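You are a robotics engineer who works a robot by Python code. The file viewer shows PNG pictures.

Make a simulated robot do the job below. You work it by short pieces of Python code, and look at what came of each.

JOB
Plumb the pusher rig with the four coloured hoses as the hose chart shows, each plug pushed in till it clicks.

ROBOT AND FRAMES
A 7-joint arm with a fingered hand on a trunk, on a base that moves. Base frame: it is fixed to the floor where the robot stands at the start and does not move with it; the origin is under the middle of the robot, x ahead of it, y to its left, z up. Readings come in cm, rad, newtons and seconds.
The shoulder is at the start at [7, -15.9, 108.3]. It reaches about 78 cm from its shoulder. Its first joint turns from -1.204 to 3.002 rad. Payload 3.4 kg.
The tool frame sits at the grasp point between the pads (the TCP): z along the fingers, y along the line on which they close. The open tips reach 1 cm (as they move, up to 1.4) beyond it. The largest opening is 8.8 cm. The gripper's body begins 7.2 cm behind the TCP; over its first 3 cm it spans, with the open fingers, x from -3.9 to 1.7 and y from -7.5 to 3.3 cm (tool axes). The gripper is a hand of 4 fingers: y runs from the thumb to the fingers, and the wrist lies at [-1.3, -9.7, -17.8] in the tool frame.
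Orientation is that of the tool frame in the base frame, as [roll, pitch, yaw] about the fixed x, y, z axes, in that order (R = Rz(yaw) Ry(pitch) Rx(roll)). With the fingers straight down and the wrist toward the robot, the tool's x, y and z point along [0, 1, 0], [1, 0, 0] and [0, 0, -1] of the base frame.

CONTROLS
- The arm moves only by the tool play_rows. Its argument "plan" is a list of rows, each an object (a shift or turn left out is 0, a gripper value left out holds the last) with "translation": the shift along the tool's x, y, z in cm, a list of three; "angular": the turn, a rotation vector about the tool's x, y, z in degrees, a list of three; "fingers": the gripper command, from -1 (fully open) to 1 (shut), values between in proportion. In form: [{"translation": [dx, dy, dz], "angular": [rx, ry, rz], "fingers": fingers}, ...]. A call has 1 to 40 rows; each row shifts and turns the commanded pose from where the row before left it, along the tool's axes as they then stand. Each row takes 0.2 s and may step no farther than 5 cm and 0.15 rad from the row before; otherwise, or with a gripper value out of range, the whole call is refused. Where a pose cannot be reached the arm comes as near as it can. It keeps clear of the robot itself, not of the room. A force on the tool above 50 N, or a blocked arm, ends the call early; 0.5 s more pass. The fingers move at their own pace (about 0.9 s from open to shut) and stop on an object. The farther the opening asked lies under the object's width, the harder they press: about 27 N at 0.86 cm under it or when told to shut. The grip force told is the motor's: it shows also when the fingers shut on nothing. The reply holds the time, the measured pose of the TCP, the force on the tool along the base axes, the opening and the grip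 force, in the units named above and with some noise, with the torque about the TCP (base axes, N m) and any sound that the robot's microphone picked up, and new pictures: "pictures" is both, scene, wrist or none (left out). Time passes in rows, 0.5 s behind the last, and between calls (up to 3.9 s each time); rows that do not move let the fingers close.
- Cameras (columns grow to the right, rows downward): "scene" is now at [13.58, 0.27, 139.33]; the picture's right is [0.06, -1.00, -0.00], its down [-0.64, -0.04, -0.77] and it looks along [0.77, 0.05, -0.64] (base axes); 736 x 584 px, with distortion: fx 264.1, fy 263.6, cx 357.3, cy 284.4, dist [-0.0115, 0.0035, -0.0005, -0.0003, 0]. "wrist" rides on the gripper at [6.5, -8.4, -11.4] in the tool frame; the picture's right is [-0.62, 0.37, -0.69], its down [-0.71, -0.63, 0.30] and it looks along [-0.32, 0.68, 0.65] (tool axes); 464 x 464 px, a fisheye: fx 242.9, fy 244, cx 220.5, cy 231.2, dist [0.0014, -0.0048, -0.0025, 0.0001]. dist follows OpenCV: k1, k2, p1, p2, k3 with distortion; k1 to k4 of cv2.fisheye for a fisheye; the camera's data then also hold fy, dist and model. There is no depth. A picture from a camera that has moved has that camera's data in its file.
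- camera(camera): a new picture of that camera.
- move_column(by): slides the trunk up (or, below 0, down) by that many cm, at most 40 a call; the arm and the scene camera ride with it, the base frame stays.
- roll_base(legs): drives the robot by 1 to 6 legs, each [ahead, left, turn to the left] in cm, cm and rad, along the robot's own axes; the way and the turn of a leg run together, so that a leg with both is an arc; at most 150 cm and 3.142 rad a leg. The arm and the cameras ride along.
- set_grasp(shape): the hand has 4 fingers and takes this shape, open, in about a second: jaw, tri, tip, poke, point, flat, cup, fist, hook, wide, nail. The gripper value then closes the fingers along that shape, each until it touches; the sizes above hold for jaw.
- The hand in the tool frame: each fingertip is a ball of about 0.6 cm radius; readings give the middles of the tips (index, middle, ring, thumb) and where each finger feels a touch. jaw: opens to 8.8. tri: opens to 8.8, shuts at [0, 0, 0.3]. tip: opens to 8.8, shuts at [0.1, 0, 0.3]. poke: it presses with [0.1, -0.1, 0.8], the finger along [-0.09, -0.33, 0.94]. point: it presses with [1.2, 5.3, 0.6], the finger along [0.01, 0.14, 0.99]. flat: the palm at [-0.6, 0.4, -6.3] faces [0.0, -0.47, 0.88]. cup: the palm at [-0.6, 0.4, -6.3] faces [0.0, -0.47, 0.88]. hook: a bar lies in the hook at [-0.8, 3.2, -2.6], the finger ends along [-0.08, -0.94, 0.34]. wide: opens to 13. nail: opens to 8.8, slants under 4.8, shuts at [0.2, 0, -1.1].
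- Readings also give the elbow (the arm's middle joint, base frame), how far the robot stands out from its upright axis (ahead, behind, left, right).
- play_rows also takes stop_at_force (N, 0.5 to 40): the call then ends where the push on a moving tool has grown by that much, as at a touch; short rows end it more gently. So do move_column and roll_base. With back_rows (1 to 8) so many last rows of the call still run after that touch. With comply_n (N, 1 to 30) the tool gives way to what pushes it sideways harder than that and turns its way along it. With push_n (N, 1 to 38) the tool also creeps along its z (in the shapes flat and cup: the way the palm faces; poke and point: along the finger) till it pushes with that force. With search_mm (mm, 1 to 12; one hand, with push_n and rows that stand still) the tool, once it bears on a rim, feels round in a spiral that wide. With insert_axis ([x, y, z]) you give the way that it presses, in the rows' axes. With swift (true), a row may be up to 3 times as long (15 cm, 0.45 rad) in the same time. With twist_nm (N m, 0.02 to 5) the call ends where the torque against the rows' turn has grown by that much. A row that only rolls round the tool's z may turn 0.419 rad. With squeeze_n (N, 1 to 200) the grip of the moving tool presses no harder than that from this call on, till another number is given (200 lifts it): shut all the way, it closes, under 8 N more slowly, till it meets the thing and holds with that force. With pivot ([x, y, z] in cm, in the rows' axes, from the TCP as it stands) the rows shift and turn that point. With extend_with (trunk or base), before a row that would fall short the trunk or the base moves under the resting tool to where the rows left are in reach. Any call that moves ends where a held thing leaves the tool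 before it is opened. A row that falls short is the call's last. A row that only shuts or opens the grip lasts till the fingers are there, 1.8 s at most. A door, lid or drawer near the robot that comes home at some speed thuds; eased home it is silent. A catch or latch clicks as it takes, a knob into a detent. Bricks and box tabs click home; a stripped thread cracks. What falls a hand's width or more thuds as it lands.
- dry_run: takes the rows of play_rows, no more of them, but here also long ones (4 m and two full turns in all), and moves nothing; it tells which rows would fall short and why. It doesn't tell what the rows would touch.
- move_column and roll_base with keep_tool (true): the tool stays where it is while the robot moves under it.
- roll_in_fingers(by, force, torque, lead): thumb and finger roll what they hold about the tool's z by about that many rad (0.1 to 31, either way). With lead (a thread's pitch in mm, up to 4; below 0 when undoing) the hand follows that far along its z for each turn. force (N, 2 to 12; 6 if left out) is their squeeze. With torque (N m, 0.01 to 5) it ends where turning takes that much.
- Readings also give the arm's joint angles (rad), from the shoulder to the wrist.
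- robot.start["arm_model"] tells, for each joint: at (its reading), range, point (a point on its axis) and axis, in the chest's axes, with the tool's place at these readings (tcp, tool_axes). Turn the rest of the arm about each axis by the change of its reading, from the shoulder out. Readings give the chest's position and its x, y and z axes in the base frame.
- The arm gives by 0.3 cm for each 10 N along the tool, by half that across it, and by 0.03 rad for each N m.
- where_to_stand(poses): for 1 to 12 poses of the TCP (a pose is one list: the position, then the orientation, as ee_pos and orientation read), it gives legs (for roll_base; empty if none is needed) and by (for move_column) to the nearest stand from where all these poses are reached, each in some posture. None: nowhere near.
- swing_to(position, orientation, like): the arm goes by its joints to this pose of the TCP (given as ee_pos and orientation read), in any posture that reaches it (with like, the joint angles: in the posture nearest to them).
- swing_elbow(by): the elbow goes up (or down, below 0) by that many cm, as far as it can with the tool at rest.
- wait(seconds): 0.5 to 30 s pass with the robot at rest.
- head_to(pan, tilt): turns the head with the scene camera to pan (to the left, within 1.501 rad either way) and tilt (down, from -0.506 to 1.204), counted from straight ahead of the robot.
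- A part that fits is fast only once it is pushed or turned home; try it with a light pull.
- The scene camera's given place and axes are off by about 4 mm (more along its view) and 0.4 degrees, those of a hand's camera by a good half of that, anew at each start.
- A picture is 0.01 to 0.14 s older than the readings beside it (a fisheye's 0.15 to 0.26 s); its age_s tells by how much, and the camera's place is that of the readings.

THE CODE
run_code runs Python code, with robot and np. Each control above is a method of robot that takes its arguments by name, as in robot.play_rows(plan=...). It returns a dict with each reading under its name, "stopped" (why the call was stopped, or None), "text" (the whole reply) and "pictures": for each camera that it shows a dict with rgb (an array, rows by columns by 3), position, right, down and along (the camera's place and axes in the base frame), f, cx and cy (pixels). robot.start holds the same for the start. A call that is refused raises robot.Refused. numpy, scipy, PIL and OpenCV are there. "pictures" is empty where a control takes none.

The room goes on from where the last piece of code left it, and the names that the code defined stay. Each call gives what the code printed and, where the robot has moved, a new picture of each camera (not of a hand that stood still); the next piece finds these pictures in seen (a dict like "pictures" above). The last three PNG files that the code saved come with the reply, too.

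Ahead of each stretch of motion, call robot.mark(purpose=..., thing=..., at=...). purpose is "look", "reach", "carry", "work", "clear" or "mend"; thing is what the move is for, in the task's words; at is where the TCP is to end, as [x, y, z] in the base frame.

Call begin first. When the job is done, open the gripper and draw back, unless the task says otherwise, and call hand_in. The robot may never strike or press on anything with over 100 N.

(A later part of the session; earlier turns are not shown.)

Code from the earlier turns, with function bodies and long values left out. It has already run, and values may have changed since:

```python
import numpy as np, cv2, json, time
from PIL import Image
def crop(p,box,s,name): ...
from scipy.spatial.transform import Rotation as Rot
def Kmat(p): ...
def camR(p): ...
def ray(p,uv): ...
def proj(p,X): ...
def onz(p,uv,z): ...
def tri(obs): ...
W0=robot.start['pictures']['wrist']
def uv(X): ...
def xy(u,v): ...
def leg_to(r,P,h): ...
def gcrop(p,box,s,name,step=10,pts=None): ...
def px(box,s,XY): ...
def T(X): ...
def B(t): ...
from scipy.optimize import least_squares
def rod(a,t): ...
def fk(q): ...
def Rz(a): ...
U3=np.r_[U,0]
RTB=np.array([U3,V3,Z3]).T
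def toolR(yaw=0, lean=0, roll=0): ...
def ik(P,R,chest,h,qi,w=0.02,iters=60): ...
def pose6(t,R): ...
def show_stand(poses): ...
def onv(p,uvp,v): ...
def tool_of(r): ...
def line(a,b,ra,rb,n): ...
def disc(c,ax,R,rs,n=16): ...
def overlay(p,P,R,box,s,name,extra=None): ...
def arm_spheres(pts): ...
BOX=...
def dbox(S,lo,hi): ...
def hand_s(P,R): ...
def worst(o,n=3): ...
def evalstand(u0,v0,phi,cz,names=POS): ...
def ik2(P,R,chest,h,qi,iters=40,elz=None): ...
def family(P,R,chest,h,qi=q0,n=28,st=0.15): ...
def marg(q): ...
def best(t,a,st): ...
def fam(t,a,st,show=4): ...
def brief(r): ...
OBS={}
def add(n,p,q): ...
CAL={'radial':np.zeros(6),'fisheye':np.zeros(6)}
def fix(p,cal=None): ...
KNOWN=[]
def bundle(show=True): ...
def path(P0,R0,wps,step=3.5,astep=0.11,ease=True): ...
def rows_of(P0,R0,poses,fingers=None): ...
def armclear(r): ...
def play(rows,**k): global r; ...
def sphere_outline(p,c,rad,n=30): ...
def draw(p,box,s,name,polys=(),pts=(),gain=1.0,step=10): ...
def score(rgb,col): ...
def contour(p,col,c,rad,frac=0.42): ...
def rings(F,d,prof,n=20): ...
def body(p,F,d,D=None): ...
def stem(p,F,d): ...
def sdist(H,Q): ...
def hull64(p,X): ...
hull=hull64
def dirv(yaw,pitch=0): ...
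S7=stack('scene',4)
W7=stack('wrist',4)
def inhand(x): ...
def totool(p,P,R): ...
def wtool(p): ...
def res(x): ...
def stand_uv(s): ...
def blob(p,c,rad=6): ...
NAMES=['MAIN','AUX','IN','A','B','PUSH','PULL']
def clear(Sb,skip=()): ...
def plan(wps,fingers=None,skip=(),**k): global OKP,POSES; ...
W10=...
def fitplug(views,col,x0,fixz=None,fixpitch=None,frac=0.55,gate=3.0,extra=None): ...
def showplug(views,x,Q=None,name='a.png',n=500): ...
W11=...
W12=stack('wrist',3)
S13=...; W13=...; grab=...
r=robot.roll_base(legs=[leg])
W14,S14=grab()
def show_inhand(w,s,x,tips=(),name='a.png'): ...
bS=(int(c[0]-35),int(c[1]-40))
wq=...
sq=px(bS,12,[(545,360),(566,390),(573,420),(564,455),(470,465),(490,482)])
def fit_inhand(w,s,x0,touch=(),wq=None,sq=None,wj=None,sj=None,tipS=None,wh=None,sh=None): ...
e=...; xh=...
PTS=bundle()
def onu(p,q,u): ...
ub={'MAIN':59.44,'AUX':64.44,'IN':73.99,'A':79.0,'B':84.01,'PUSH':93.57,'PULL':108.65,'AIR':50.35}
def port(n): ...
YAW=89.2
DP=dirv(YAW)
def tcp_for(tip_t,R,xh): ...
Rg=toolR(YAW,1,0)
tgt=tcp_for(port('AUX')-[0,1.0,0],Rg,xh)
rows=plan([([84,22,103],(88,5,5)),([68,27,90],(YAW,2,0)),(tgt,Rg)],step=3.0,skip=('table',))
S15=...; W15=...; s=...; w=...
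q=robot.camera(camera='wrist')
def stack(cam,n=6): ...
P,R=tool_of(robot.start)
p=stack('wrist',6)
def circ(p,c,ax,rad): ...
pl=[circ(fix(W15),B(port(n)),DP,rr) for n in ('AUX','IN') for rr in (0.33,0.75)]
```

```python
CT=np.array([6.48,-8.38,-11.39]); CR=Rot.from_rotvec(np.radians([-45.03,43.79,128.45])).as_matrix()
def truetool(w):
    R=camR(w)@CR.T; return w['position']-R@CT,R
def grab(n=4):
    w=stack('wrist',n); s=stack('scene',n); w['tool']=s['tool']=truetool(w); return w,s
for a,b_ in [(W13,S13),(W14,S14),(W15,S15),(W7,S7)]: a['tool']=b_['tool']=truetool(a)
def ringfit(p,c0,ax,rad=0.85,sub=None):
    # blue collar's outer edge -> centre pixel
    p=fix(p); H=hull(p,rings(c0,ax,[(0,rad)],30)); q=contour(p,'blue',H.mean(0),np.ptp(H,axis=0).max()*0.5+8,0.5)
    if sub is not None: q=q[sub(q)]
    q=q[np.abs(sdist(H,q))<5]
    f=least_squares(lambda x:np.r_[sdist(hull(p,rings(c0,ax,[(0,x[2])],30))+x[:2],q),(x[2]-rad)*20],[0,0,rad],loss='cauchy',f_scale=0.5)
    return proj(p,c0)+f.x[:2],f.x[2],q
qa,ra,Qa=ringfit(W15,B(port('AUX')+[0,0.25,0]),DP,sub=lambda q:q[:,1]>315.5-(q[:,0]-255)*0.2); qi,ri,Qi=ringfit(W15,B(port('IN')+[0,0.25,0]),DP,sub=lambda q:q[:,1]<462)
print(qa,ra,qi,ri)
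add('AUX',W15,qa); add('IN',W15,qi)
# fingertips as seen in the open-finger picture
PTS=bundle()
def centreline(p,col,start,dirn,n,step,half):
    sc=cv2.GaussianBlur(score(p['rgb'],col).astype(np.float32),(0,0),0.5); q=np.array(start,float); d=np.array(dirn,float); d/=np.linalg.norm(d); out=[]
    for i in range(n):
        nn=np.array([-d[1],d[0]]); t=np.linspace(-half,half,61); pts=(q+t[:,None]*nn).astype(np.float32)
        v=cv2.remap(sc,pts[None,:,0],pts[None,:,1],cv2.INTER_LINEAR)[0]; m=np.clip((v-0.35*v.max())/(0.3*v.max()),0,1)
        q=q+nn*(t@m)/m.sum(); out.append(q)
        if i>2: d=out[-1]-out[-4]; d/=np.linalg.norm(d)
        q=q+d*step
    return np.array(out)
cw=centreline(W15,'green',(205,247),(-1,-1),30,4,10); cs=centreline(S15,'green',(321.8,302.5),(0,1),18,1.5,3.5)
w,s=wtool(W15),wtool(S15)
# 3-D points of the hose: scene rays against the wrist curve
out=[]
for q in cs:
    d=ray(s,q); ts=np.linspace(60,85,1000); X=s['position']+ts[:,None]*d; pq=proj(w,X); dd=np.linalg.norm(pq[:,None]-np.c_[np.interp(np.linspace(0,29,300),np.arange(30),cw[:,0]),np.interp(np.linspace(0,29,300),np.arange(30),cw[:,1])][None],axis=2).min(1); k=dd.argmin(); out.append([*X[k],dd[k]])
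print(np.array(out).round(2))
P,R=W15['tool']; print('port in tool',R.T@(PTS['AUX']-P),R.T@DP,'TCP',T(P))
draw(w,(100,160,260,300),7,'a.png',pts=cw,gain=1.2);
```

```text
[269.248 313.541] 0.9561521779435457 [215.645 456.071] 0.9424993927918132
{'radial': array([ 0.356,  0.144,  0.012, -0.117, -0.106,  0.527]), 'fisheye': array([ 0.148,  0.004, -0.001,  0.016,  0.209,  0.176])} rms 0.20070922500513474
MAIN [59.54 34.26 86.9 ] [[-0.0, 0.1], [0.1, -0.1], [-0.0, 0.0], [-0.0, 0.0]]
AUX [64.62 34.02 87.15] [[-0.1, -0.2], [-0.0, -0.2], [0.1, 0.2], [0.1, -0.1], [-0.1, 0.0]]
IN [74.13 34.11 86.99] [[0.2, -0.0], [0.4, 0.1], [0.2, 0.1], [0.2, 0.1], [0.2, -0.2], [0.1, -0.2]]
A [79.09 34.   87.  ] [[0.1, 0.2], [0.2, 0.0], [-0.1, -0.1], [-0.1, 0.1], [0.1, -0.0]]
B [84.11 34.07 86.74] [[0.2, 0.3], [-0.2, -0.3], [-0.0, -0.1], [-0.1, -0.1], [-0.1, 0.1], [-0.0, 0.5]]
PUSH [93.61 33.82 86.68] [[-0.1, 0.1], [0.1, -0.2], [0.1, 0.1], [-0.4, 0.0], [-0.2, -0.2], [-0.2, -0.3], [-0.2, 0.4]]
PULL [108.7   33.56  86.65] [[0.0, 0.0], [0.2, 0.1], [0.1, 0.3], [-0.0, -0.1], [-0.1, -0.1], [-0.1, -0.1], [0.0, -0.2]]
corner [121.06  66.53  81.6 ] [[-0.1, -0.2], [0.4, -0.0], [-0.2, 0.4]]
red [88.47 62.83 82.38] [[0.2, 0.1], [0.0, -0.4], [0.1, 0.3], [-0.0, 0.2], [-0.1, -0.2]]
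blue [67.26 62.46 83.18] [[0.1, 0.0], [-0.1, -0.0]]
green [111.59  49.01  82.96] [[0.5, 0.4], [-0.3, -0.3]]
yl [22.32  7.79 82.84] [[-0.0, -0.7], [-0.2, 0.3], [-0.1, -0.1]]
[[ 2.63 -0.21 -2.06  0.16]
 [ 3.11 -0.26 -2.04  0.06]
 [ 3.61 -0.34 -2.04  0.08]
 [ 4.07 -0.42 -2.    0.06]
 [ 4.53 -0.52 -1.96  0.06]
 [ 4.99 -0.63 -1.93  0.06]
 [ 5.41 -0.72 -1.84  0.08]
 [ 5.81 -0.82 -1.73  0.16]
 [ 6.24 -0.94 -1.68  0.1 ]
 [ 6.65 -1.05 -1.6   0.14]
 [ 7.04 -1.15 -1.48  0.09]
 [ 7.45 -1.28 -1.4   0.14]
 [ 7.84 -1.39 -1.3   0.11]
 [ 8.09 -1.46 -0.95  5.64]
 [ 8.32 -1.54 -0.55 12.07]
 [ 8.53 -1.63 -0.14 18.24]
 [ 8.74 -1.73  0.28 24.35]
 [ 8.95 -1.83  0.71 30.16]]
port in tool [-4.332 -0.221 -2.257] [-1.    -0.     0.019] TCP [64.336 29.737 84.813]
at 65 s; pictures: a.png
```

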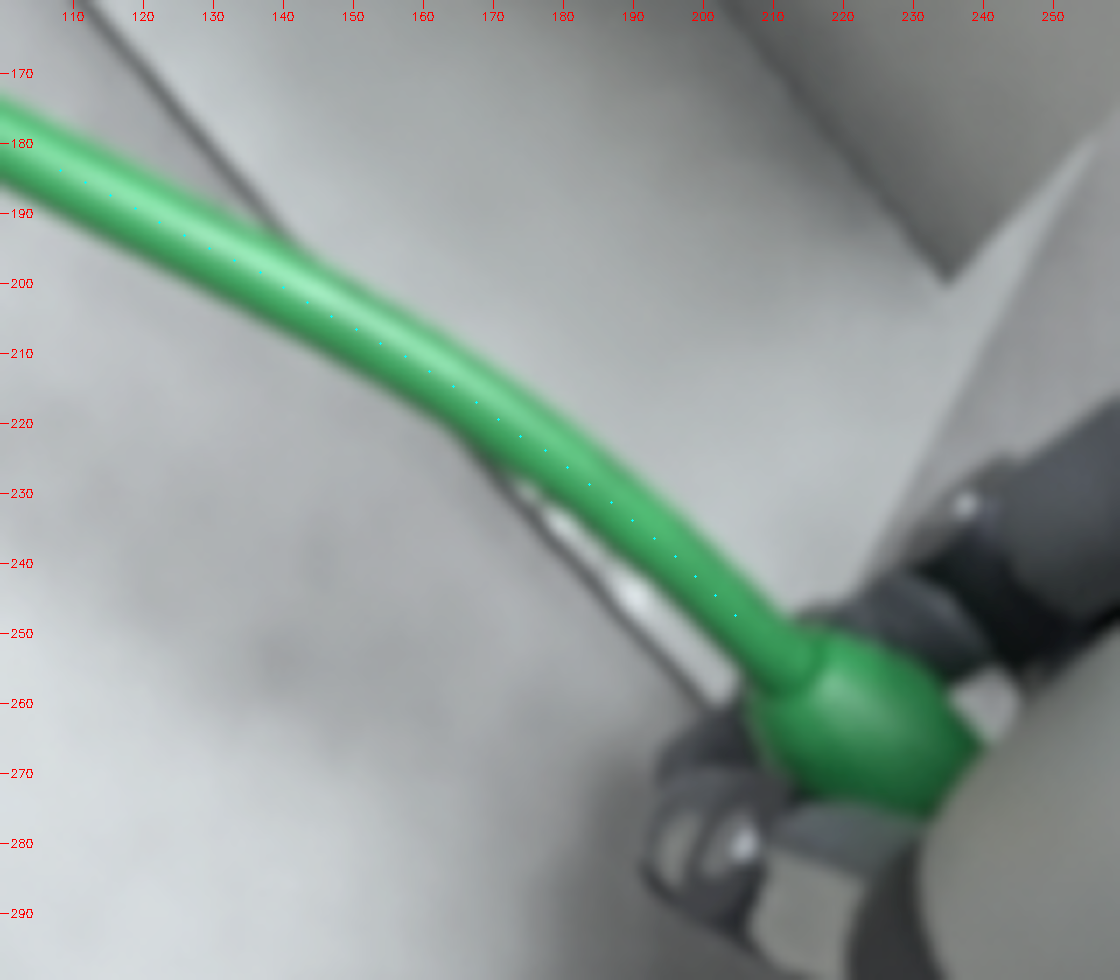

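```python
ALLP=['AIR']+NAMES
def bundle2(show=True):
    global RIG
    names=[n for n in OBS if len(OBS[n])>1 and n not in ALLP]; X0=[tri(OBS[n])[0] for n in names]
    def pos(x,n): i=ALLP.index(n); u=x[15+i]; return B([u,x[13]+x[14]*(u-80),x[12]])
    def res(x):
        cal={'radial':x[:6],'fisheye':x[6:12]}; o=[x[:6]/[.3,.3,.5,.3,.3,.3]*0.25,x[6:12]/[.17,.17,.25,.2,.2,.2]*0.25]; cache={}
        def f(p):
            if id(p) not in cache: cache[id(p)]=fix(p,cal)
            return cache[id(p)]
        for n in ALLP:
            for p,q in OBS.get(n,[]): o.append(proj(f(p),pos(x,n))-q)
        for i,n in enumerate(names):
            for p,q in OBS[n]: o.append((proj(f(p),x[23+3*i:26+3*i])-q)*0.5)
        u=x[15:23]; o.append([(u[0]-50.4)*0.01,(u[2]-u[1]-u[4]+u[3])*10,(u[5]-u[4]-u[4]+u[3])*10])
        for p,q,X,sg in KNOWN: o.append((proj(f(p),X)-q)*0.25/sg)
        return np.concatenate(o)
    s=least_squares(res,np.r_[CAL['radial'],CAL['fisheye'],86.7,34,-0.014,[ub[n] for n in ALLP],np.ravel(X0)],loss='soft_l1',f_scale=0.4)
    CAL['radial'],CAL['fisheye']=s.x[:6],s.x[6:12]; RIG={n:T(pos(s.x,n)) for n in ALLP}
    C=np.linalg.inv(s.jac.T@s.jac)*0.25**2
    if show:
        print(CAL,'\nsd',np.sqrt(np.diag(C))[:18].round(2),'slope',s.x[14])
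        for n in ALLP: print(n,RIG[n].round(2),[np.round(proj(fix(p),B(RIG[n]))-q,1).tolist() for p,q in OBS.get(n,[])])
bundle2()
def port(n): return RIG[n].copy()
def fit_axis(W,S,col,touch,wq,wj,cw,cs,x0,xmax=6.5):
    w=wtool(W); s=wtool(S) if S is not None else None
    def curve(x):
        F,d=inhand(x); t=np.linspace(0,9,90)[:,None]; return F-d*(3.3+t)+np.array([0,1,0])*(x[5]*t**2/2+x[7]*t**3/6)+np.array([0,0,1])*(x[6]*t**2/2+x[8]*t**3/6)
    def cd(p,C,q):
        pq=proj(p,C); k=np.clip(np.linalg.norm(q[:,None]-pq[None],axis=2).argmin(1),1,len(pq)-2); tg=pq[k+1]-pq[k-1]; tg/=np.linalg.norm(tg,axis=1)[:,None]; e=q-pq[k]
        return e[:,0]*tg[:,1]-e[:,1]*tg[:,0]
    def res(x):
        F,d=inhand(x); C=curve(x); o=[cd(w,C,cw)*0.8,x[7:9]/0.01,(proj(w,F-d*3.3)-wj)*0.8]
        if wq is not None: o.append((sdist(body(w,F,d),wq)+0.3)*0.7)
        if cs is not None: o.append(cd(s,C,cs)*2.0)
        for t in touch:
            v=np.array(t)-F; o.append([(np.linalg.norm(v-(v@d)*d)-0.73)/0.1])
        return np.concatenate(o)
    f=least_squares(res,np.r_[x0[:5],0,0,0,0],loss='soft_l1'); F,d=inhand(f.x); print('fit',f.x.round(3),'tip',(F+1.5*d).round(2),'touch res',res(f.x)[-len(touch):].round(1),'rms',np.sqrt(np.mean(res(f.x)**2)).round(2)); return f.x
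b=(180,225); wq=px(b,8,[(300,200),(345,207),(385,222),(420,255),(445,295),(470,325),(218,300),(232,335),(255,362),(290,388)])
touch=[[0.33,0.69,-1.66],[-0.81,0.33,-2.59],[0.18,-0.79,-1.62]]
xa=fit_axis(W15,S15,'green',touch,wq,px(b,8,(268,240)),cw[:20],cs[:9],xh)
xb=fit_axis(W15,None,'green',touch,wq,px(b,8,(268,240)),cw[:20],None,xh)
P,R=W15['tool']; print('port in tool',R.T@(B(port('AUX'))-P))
w,s=wtool(W15),wtool(S15); show_inhand(w,s,xa)
```

```text
{'radial': array([ 0.627,  0.231, -0.266, -0.064, -0.172,  0.644]), 'fisheye': array([ 0.043,  0.114, -0.151,  0.1  ,  0.243,  0.35 ])} 
sd [ 0.13  0.14  0.14  0.1   0.08  0.07  0.11  0.06  0.12  0.07  0.06  0.07  0.16  0.06  0.   25.    0.08  0.08] slope -0.021743707680836843
AIR [50.4  34.48 87.  ] []
MAIN [59.69 34.28 87.  ] [[-0.0, -0.1], [0.0, -0.4], [0.2, -0.4], [0.1, -0.2]]
AUX [64.69 34.17 87.  ] [[-0.2, -0.2], [-0.3, -0.4], [0.1, -0.3], [-0.1, -0.1], [0.2, 0.2]]
IN [74.31 33.96 87.  ] [[0.1, 0.3], [0.1, 0.4], [0.2, 0.3], [0.2, 0.4], [0.1, -0.0], [-0.2, -0.4]]
A [79.3  33.85 87.  ] [[0.1, 0.4], [-0.1, 0.3], [-0.0, 0.2], [0.0, 0.4], [-0.1, 0.3]]
B [84.3  33.74 87.  ] [[0.1, 0.4], [-0.3, -0.1], [-0.5, 0.0], [-0.1, 0.3], [-0.0, 0.3], [-0.1, 0.1]]
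PUSH [93.8  33.54 87.  ] [[-0.1, -0.2], [0.5, -0.2], [0.1, -0.1], [-0.4, -0.1], [-0.1, -0.2], [-0.0, -0.4], [0.0, 0.4]]
PULL [108.8   33.21  87.  ] [[-0.0, -0.3], [0.6, -0.0], [0.1, 0.1], [0.0, -0.2], [0.0, 0.0], [-0.1, -0.2], [0.0, -0.1]]
fit [-1.935  0.113 -1.701  5.033  3.966 -0.035  0.049 -0.002  0.002] tip [-3.43  0.24 -1.6 ] touch res [0.7 1.4 0.2] rms 0.42
fit [-2.018 -0.255 -2.156 -5.017 -8.468 -0.29  -0.283 -0.     0.   ] tip [-3.5  -0.39 -2.38] touch res [0.2 0.5 0.3] rms 0.44
port in tool [-4.479 -0.292 -2.102]
at 65 s; pictures: a.png
```

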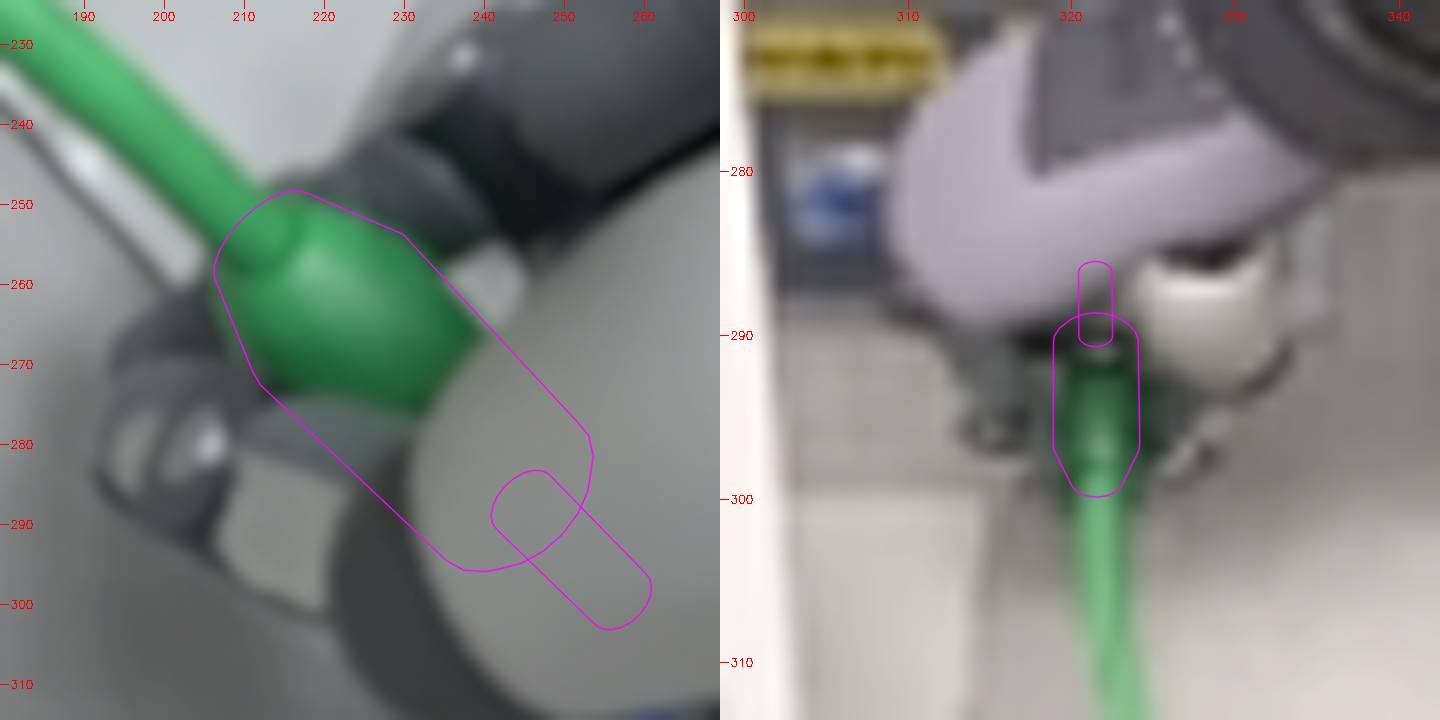

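```python
robot.mark(purpose="work",thing="green hose's plug into regulator AUX",at=B([64.7,31.6,85.2]).round(1).tolist())
rows=[{'translation':[-0.3,-0.42,-0.43]}]+[{'translation':[-0.25,0,0]}]*4
play(rows,stop_at_force=2.5)
W16,S16=grab(4)
def cmp(a,b,box=(170,215,310,345),s=5,name='a.png'):
    A=draw(a,box,s,None,gain=1.3); Bm=draw(b,box,s,None,gain=1.3); Image.fromarray(np.hstack([A,Bm])).save(name)
cmp(W15,W16)
def shift(a,b,box=(200,240,236,272)):
    x0,y0,x1,y1=box; f=lambda p:cv2.GaussianBlur(np.clip(score(p['rgb'],COL),0,0.35).astype(np.float32),(0,0),0.7)
    A,Bm=f(a),f(b); yy,xx=np.mgrid[y0:y1,x0:x1].astype(np.float32)
    from scipy.ndimage import map_coordinates as mc
    return least_squares(lambda d:(mc(Bm,[yy+d[1],xx+d[0]],order=1)-A[y0:y1,x0:x1]).ravel(),[0.01,0.01],diff_step=None,x_scale=1).x
COL='green'; print('plug shift px',shift(W15,W16))
P,R=W16['tool']; print('port in tool',R.T@(B(port('AUX'))-P),T(P))
```

```text
t 66.4 stop None | TCP [64.83 30.88 85.14] F(u,v,z) [ 0.2 -1.9  0.6] M [ 0.05  0.   -0.01] open 0.04 grip 14.8
  q [1.518, 0.674, 1.11, 1.203, -0.785, -0.654, -1.105] elbow [ 93.  13. 116.] base [ 75.6 -27. ] 21.5 chest z 118.35
   fingertips: [[0.2, 0.37, 0.32], [-0.75, -0.2, -5.06], [-2.09, -0.34, -5.49], [0.09, -0.33, 0.04]]
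   touch: [[0.4, 0.77, -1.68], [-0.83, 0.39, -2.58], -, [0.17, -0.72, -1.61]]
   joints allow a turn about the tool's z of: [1.396, -0.698]
plug shift px [ 0.231 -0.899]
port in tool [-3.282  0.201 -1.698] [64.855 30.923 85.231]
at 66 s; pictures: scene, wrist, a.png
```

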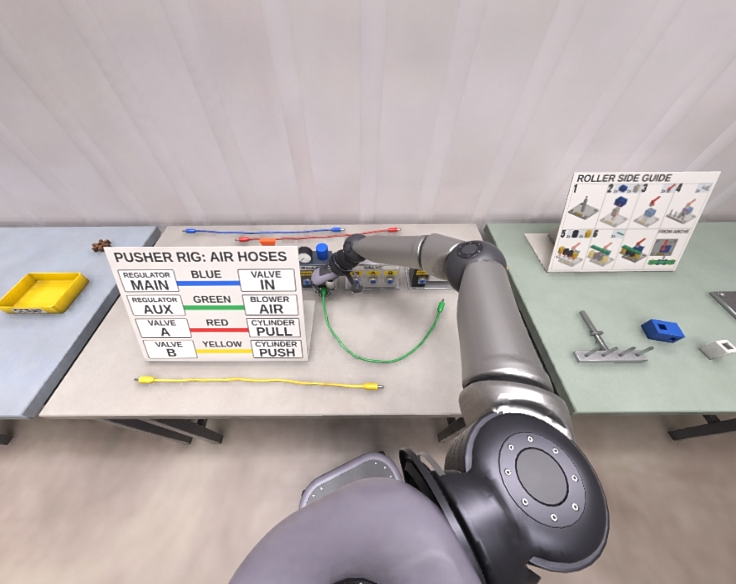

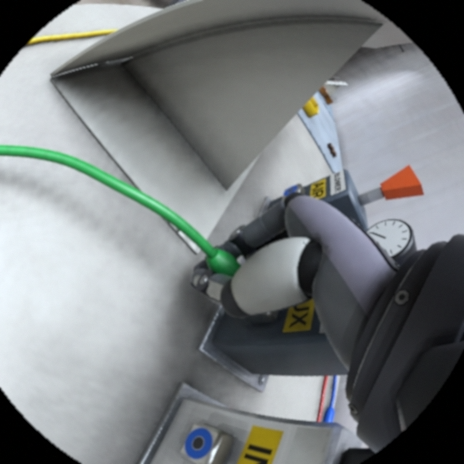

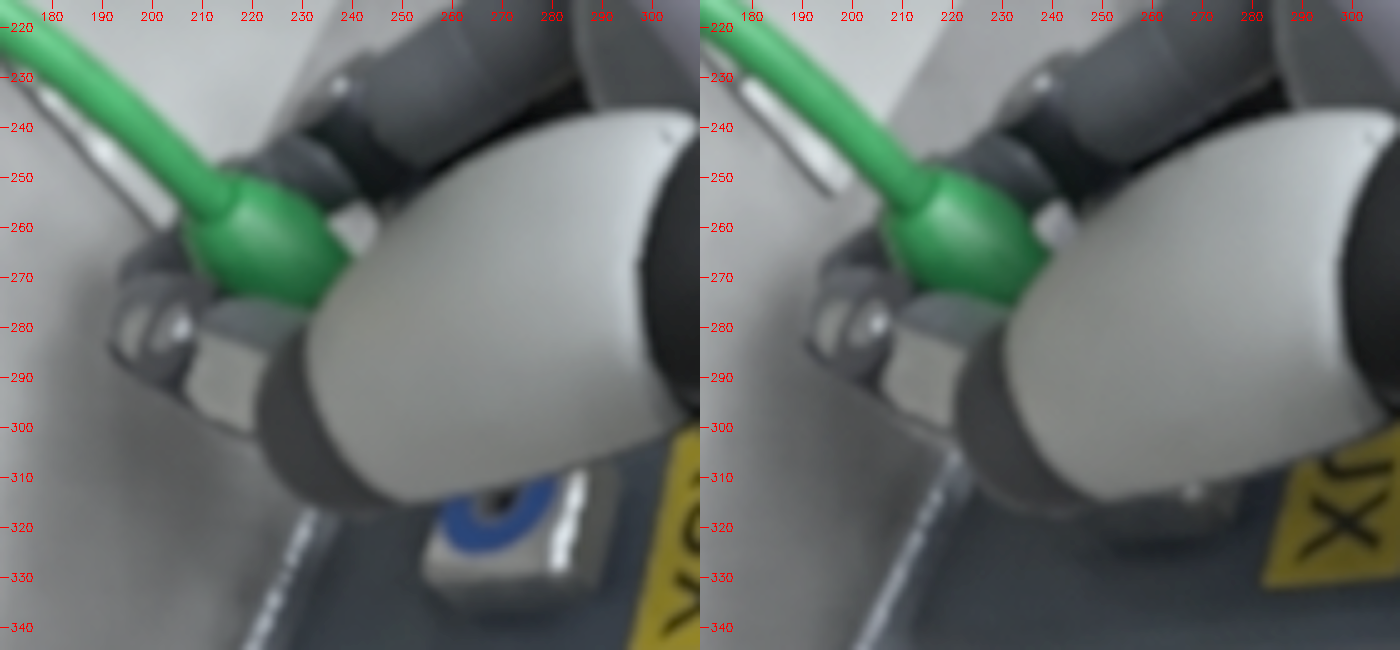

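```python
play([{'translation':[-0.15,0,0]}]*3+[{},{},{}],stop_at_force=4)
W17,S17=grab(4)
cmp(W16,W17); print('plug shift px',shift(W16,W17))
P,R=W17['tool']; print('port in tool',R.T@(B(port('AUX'))-P),T(P))
```

```text
t 67.8 stop stopped in row 4: the force on the tool changed by as much as was asked; the commanded pose now lies on the row's line, as far along as the tool got | TCP [64.84 31.02 85.11] F(u,v,z) [ 0.3 -3.   0.2] M [ 0.08  0.02 -0.01] open 0.03 grip 14.9
  q [1.513, 0.667, 1.115, 1.185, -0.78, -0.66, -1.115] elbow [ 93.  13. 116.] base [ 75.6 -27. ] 21.5 chest z 118.35
   fingertips: [[0.2, 0.37, 0.32], [-0.75, -0.2, -5.06], [-2.09, -0.34, -5.49], [0.24, -0.34, 0.09]]
   touch: [[0.39, 0.84, -1.77], [-0.74, 0.36, -2.66], [-2.96, 1.25, -2.83], [0.2, -0.77, -1.63]]
   joints allow a turn about the tool's z of: [1.396, -0.698]
   stopped in row 4: the force on the tool changed by as much as was asked; the commanded pose now lies on the row's line, as far along as the tool got
plug shift px [-0.679 -0.768]
port in tool [-3.11   0.085 -1.82 ] [64.738 31.102 85.109]
at 68 s; pictures: scene, wrist, a.png
```

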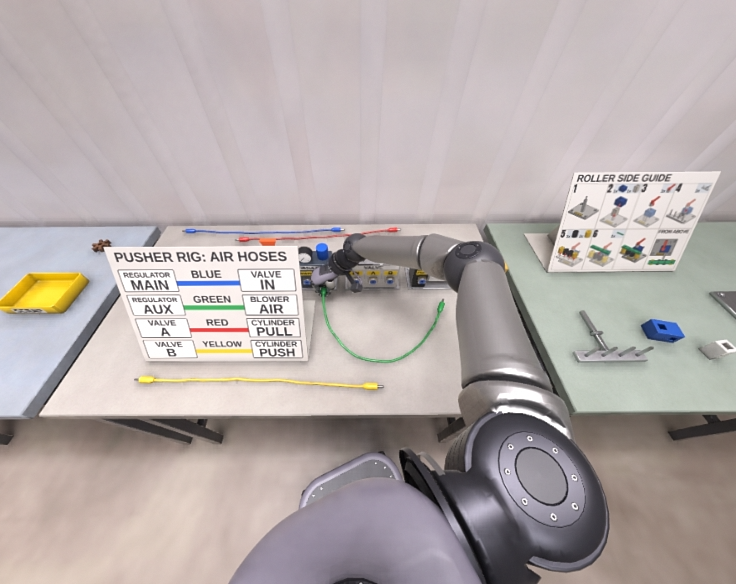

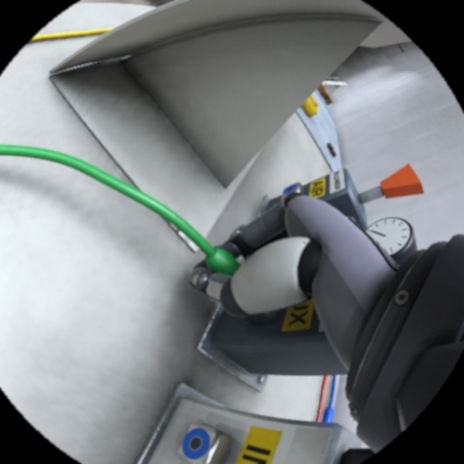

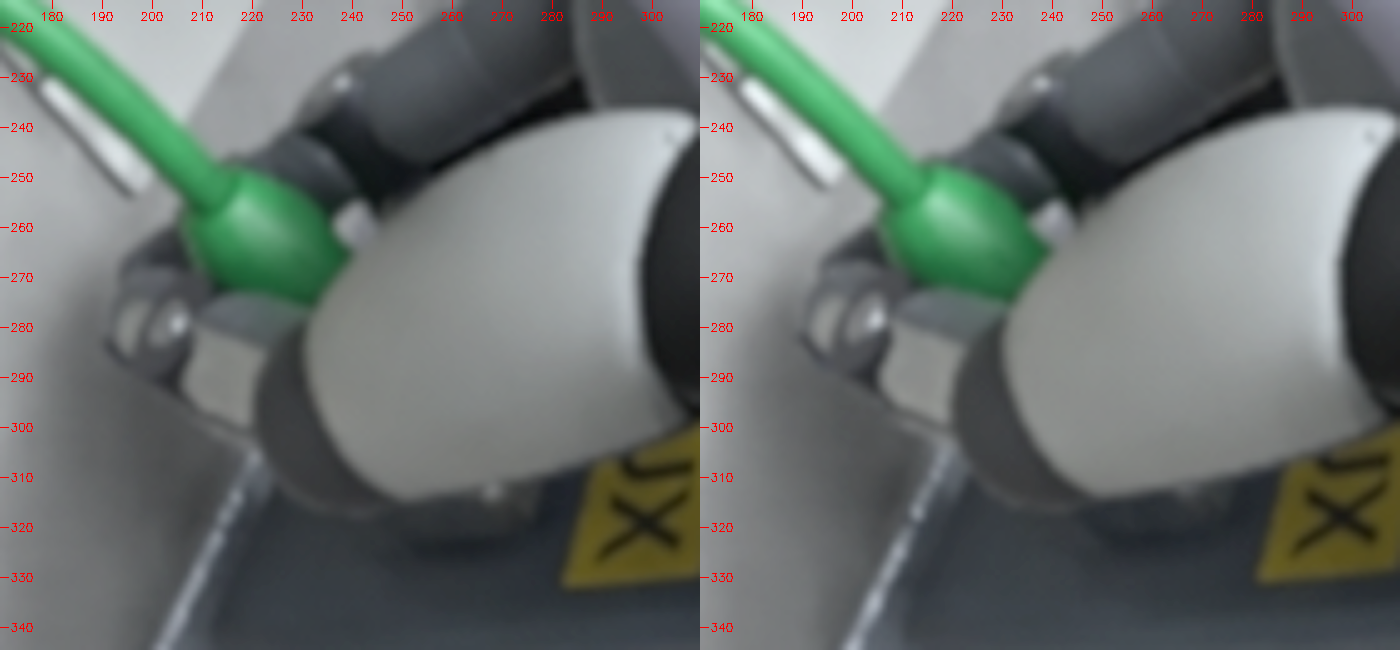

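```python
play([{'angular':[0,-5.5,0]}]*4+[{},{},{}],pivot=[0.25,0,-1.68],stop_at_force=6)
W18,S18=grab(4)
cmp(W17,W18,(150,195,320,365),4.2)
P,R=W18['tool']; pt=R.T@(B(port('AUX'))-P); print('port in tool',pt,R.T@DP,T(P))
w,s=wtool(W18),wtool(S18)
d=R.T@DP; xx=[*(pt-d*1.0),np.degrees(np.arctan2(d[1],-d[0])),np.degrees(np.arctan2(d[2],-d[0]))]
show_inhand(w,s,xx,r['fingertips'],'b.png')
```

```text
t 69.4 stop None | TCP [64.81 31.73 85.22] F(u,v,z) [-0.3 -2.7 -2. ] M [0.   0.02 0.  ] open 0.02 grip 15.4
  q [1.806, 0.613, 0.634, 1.52, -1.117, -0.056, -0.756] elbow [ 92.  13. 122.] base [ 75.6 -27. ] 21.5 chest z 118.35
   mean force: [-2.28, -1.74, -1.59]
   fingertips: [[0.18, 0.46, 0.38], [-0.7, -0.17, -4.99], [-2.09, -0.34, -5.49], [0.15, -0.25, 0.02]]
   touch: [[0.28, 0.83, -1.74], -, -, [0.22, -0.69, -1.59]]
   joints allow a turn about the tool's z of: [6.283, -2.618]
port in tool [-2.847  0.326 -0.804] [-0.92   0.     0.391] [64.985 31.859 85.146]
at 69 s; pictures: scene, wrist, a.png, b.png
```

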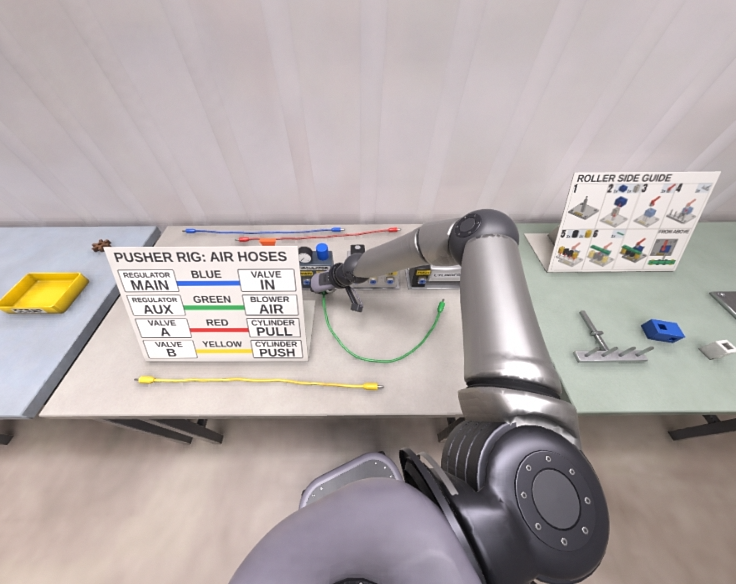

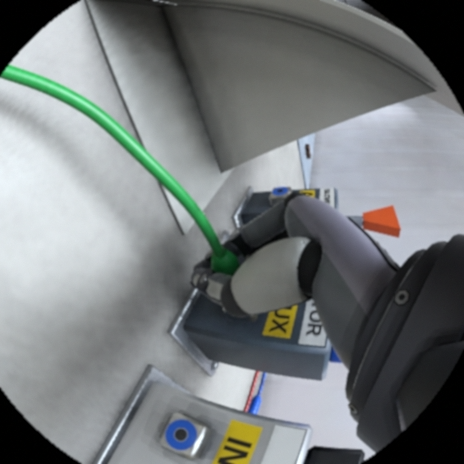

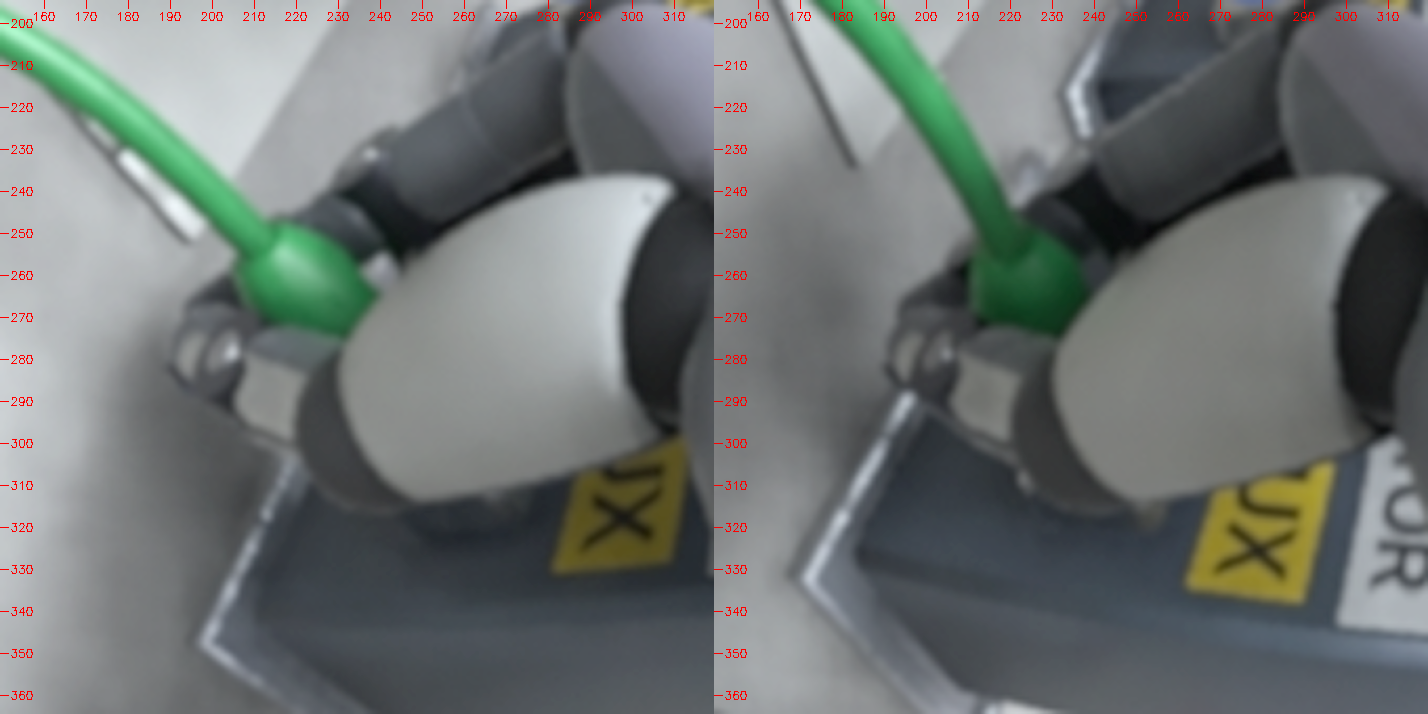

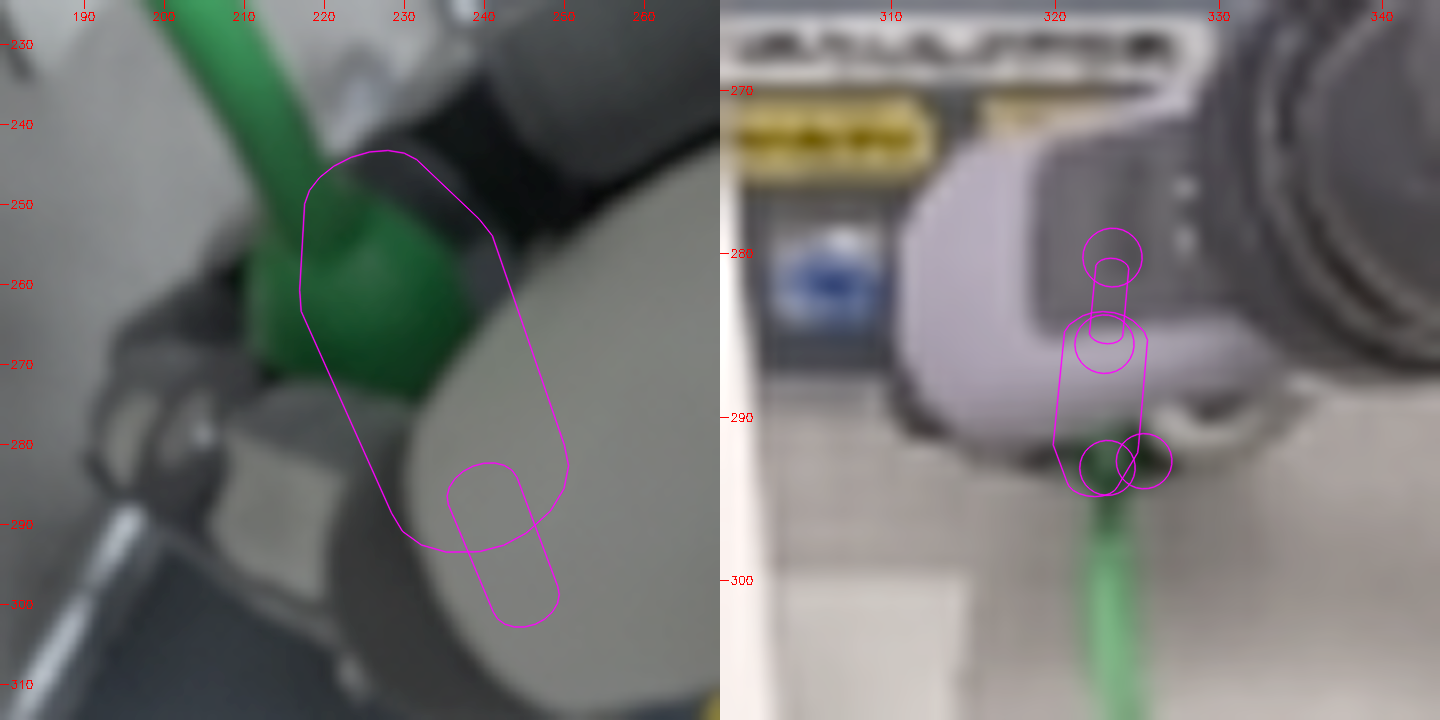

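```python
def tv(v):  # table-axes vector -> tool axes
    return (tool_of(r)[1].T@(RTB@np.array(v,float))).round(4).tolist()
DPt=RTB.T@DP
rows=[{'translation':tv(np.array([-0.22,0,0.27])+0.1*DPt)}]+[{'translation':tv(0.2*DPt)}]*5
play(rows,stop_at_force=12)
W19,S19=grab(4)
cmp(W18,W19,(150,195,320,365),4.2); print('plug shift px',shift(W18,W19))
P,R=W19['tool']; pt=R.T@(B(port('AUX'))-P); print('port in tool',pt,R.T@DP,T(P))
```

```text
t 71.1 stop None | TCP [64.62 32.25 85.4 ] F(u,v,z) [  0.5 -11.3  -4.3] M [ 0.16  0.03 -0.02] open 0.01 grip 14.9
  q [1.758, 0.634, 0.716, 1.475, -1.115, -0.117, -0.805] elbow [ 93.  13. 120.] base [ 75.6 -27. ] 21.5 chest z 118.38
   fingertips: [[0.18, 0.39, 0.38], [-0.7, -0.17, -4.99], [-2.09, -0.34, -5.49], [0.28, -0.37, 0.12]]
   touch: [[0.28, 0.62, -1.75], -, -, [0.26, -0.66, -1.59]]
   joints allow a turn about the tool's z of: [0.0, -2.443]
plug shift px [ 0.614 -0.577]
port in tool [-2.197 -0.163 -0.846] [-0.921 -0.001  0.39 ] [64.509 32.479 85.364]
at 71 s; pictures: scene, wrist, a.png
```

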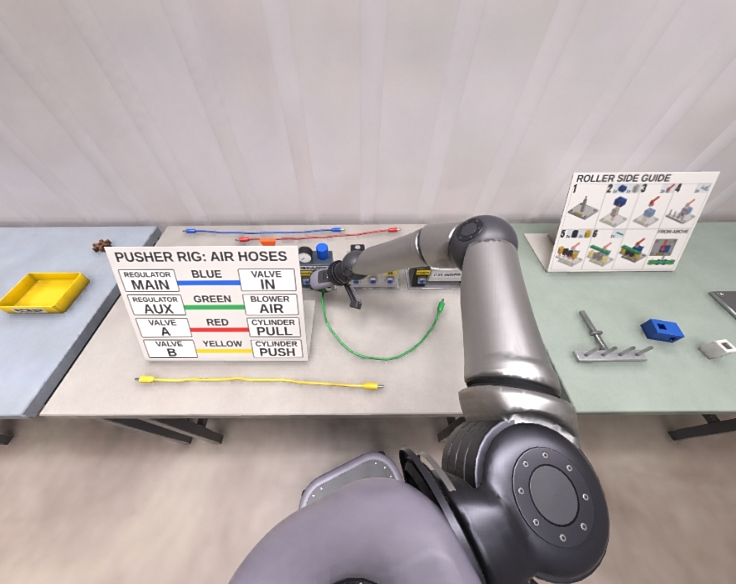

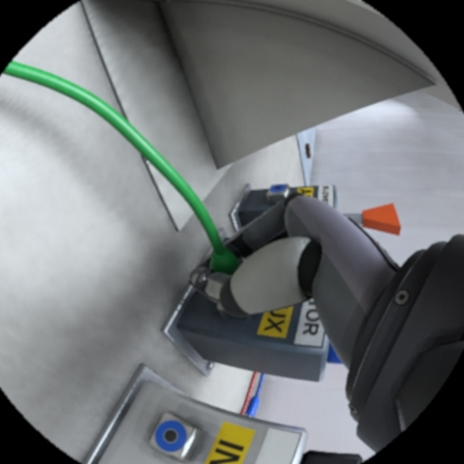

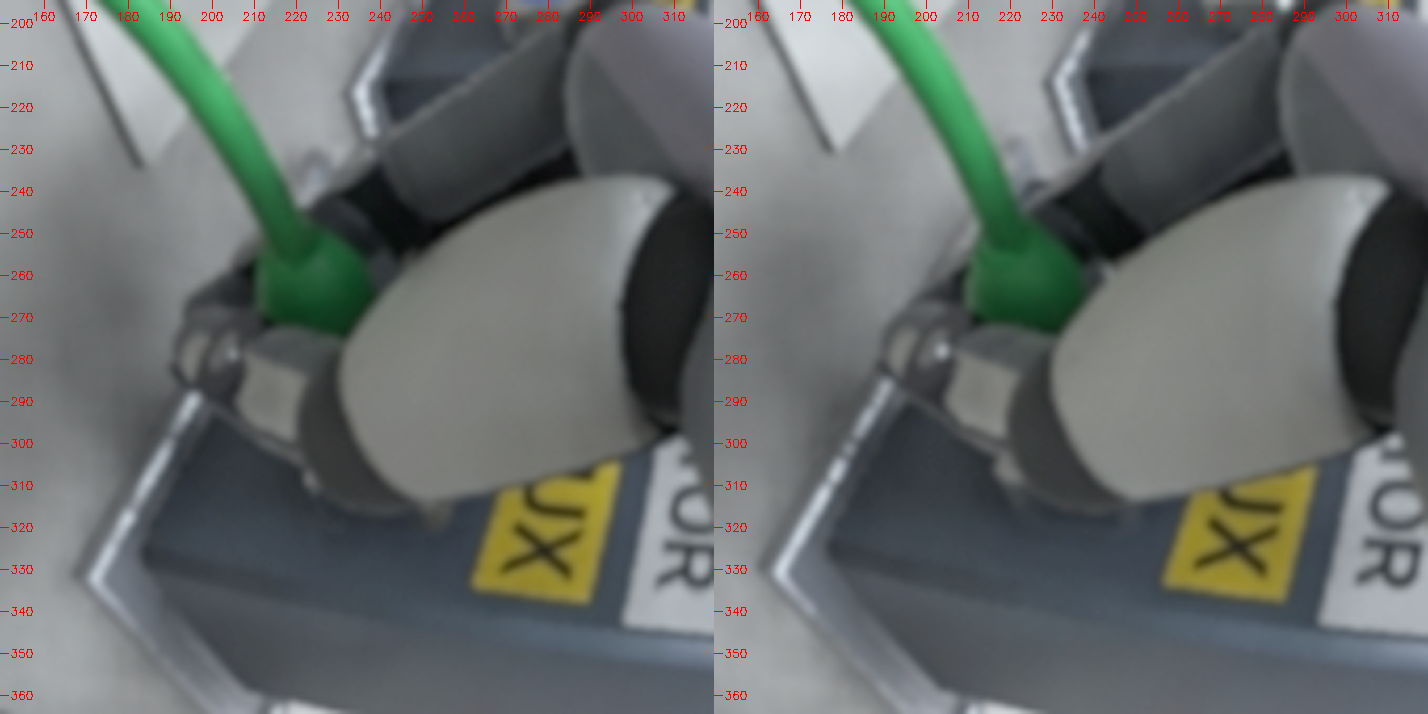

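```python
rows=[{'translation':tv(np.array([0.05,0,-0.15])+0.15*DPt)}]+[{'translation':tv(0.15*DPt)}]*3
play(rows,stop_at_force=11)
W20,S20=grab(4)
cmp(W19,W20,(150,195,320,365),4.2); print('plug shift px',shift(W19,W20))
P,R=W20['tool']; pt=R.T@(B(port('AUX'))-P); print('port in tool',pt,R.T@DP,T(P))
```

```text
t 72.4 stop None | TCP [64.59 33.   85.29] F(u,v,z) [  0.7 -10.9  -2.9] M [ 0.17 -0.   -0.04] open 0.02 grip 14.7
  q [1.719, 0.648, 0.768, 1.44, -1.108, -0.15, -0.846] elbow [ 93.  13. 120.] base [ 75.6 -27. ] 21.5 chest z 118.39
   fingertips: [[0.15, 0.35, 0.3], [-0.7, -0.17, -4.99], [-2.09, -0.34, -5.49], [0.27, -0.18, 0.02]]
   touch: [[0.36, 0.75, -1.83], -, -, [0.22, -0.67, -1.72]]
   joints allow a turn about the tool's z of: [0.0, -1.745]
plug shift px [-1.074 -6.63 ]
port in tool [-1.632  0.054 -1.079] [-0.921 -0.003  0.39 ] [64.732 33.087 85.37 ]
at 72 s; pictures: scene, wrist, a.png
```

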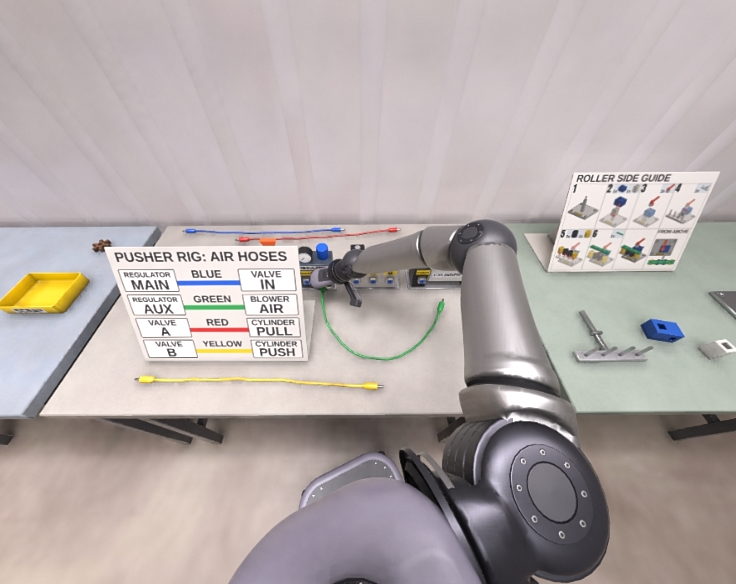

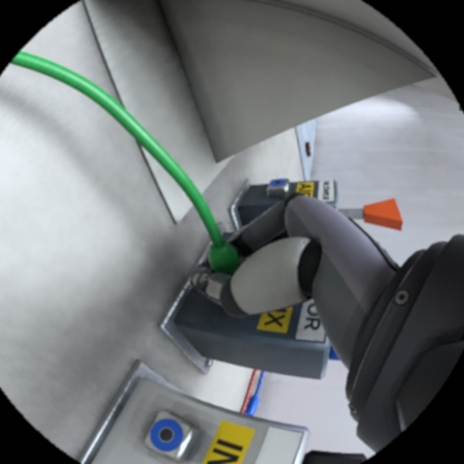

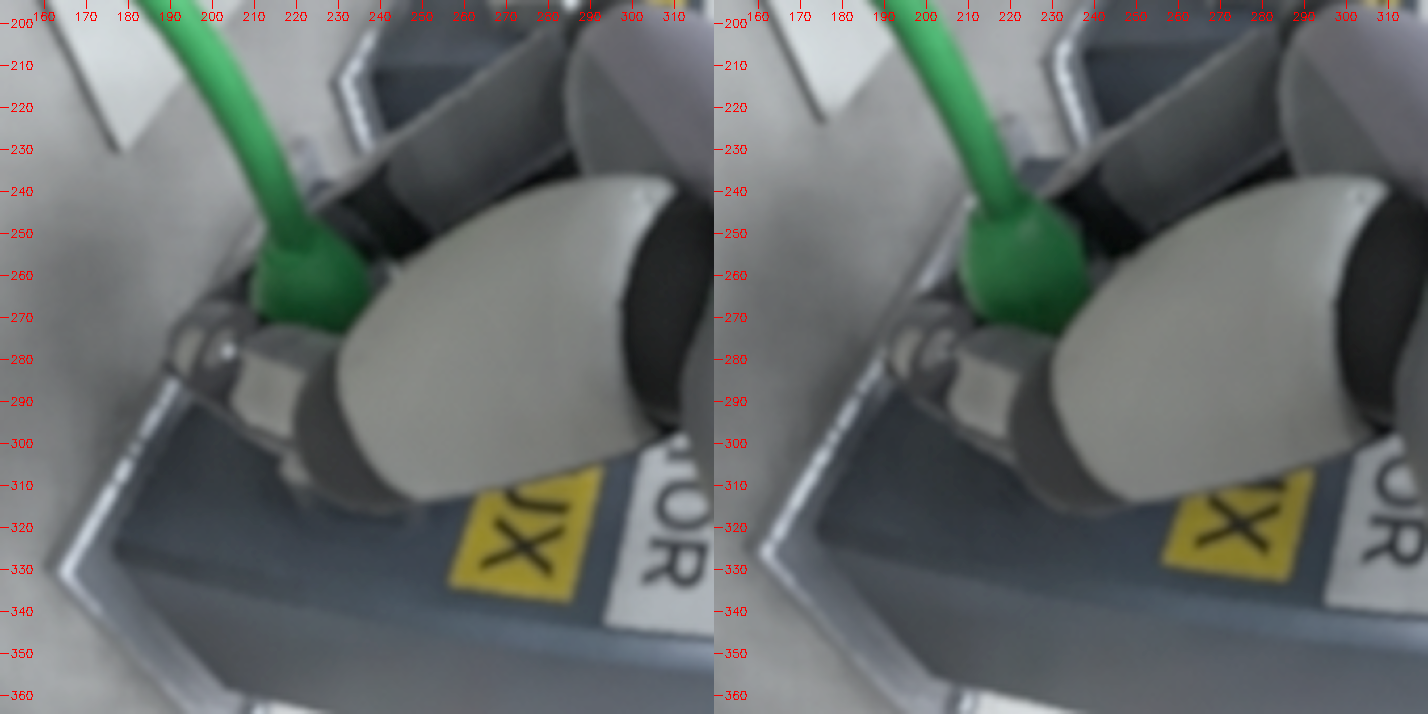

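```python
def along(W,n,q):
    p=fix(W); c=B(port(n)); ts=np.linspace(-7,0,701); X=c+ts[:,None]*DP; pq=proj(p,X); k=np.linalg.norm(pq-q,axis=1).argmin(); return round(-ts[k]-3.3,2),(q-pq[k]).round(1)
ims=[]
for W in (W17,W18,W19,W20):
    p=fix(W); F=B(port('AUX'))-0.1*DP
    ims.append(draw(p,(195,225,255,285),6,None,[body(p,F,DP),circ(p,F-3.3*DP,DP,0.3)],gain=1.5))
Image.fromarray(np.hstack(ims)).save('a.png')
for W,q in ((W17,(211.3,252.8)),(W18,(220.3,253.5)),(W19,(219.5,252.3)),(W20,(219.3,244.6))): print(along(W,'AUX',np.array(q)))
for W in (W16,W17,W18,W19,W20):
    qi,ri,_=ringfit(W,B(port('IN')),DP); print((qi-proj(fix(W),B(port('IN')))).round(1),round(ri,2))
```

```text
(np.float64(1.2), array([-2.4,  2.1]))
(np.float64(0.8), array([-5.9,  2.3]))
(np.float64(0.5), array([ 1.6, -0.7]))
(np.float64(0.25), array([ 2.1, -0.8]))
[-0.4  1.5] 0.91
[-1.4 -0.1] 0.91
[-2.9  1.7] 0.9
[-0.1 -1.3] 0.9
[-0.5  2.8] 0.9
at 72 s; pictures: a.png
```

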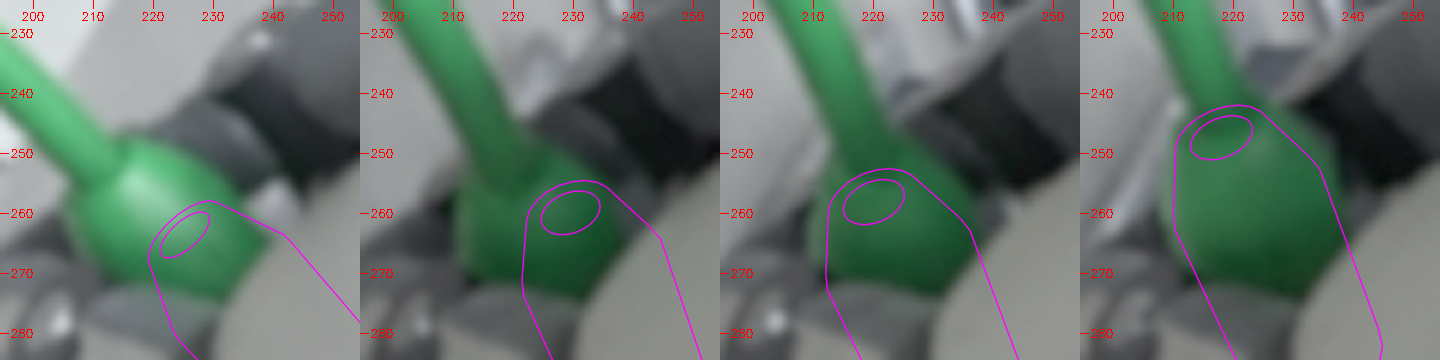

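```python
rows=[{'fingers':1.0}]+[{'translation':tv(0.15*DPt),'fingers':1.0}]*4
play(rows,stop_at_force=14,squeeze_n=200)
W21,S21=grab(4)
cmp(W20,W21,(150,195,320,365),4.2); print('plug shift px',shift(W20,W21,(200,230,240,268)))
P,R=W21['tool']; pt=R.T@(B(port('AUX'))-P); print('port in tool',pt,R.T@DP,T(P))
```

```text
t 74.0 stop None | TCP [64.69 33.51 85.34] F(u,v,z) [  0.7 -13.2  -3.9] M [ 0.26 -0.01 -0.03] open 0.04 grip 27.6
  q [1.684, 0.66, 0.82, 1.41, -1.098, -0.183, -0.895] elbow [ 93.  13. 119.] base [ 75.6 -27. ] 21.5 chest z 118.38
   fingertips: [[0.23, 0.3, 0.25], [-0.7, -0.17, -4.99], [-2.09, -0.34, -5.49], [0.29, -0.2, -0.02]]
   touch: [[0.33, 0.78, -1.75], [-0.55, 0.56, -2.63], [-2.99, 1.35, -2.83], [0.11, -0.68, -1.71]]
   joints allow a turn about the tool's z of: [0.0, -1.571]
   heard: snap
plug shift px [ 0.138 -3.547]
port in tool [-1.262 -0.003 -1.331] [-0.919 -0.005  0.394] [64.686 33.535 85.28 ]
at 74 s; pictures: scene, wrist, a.png
```

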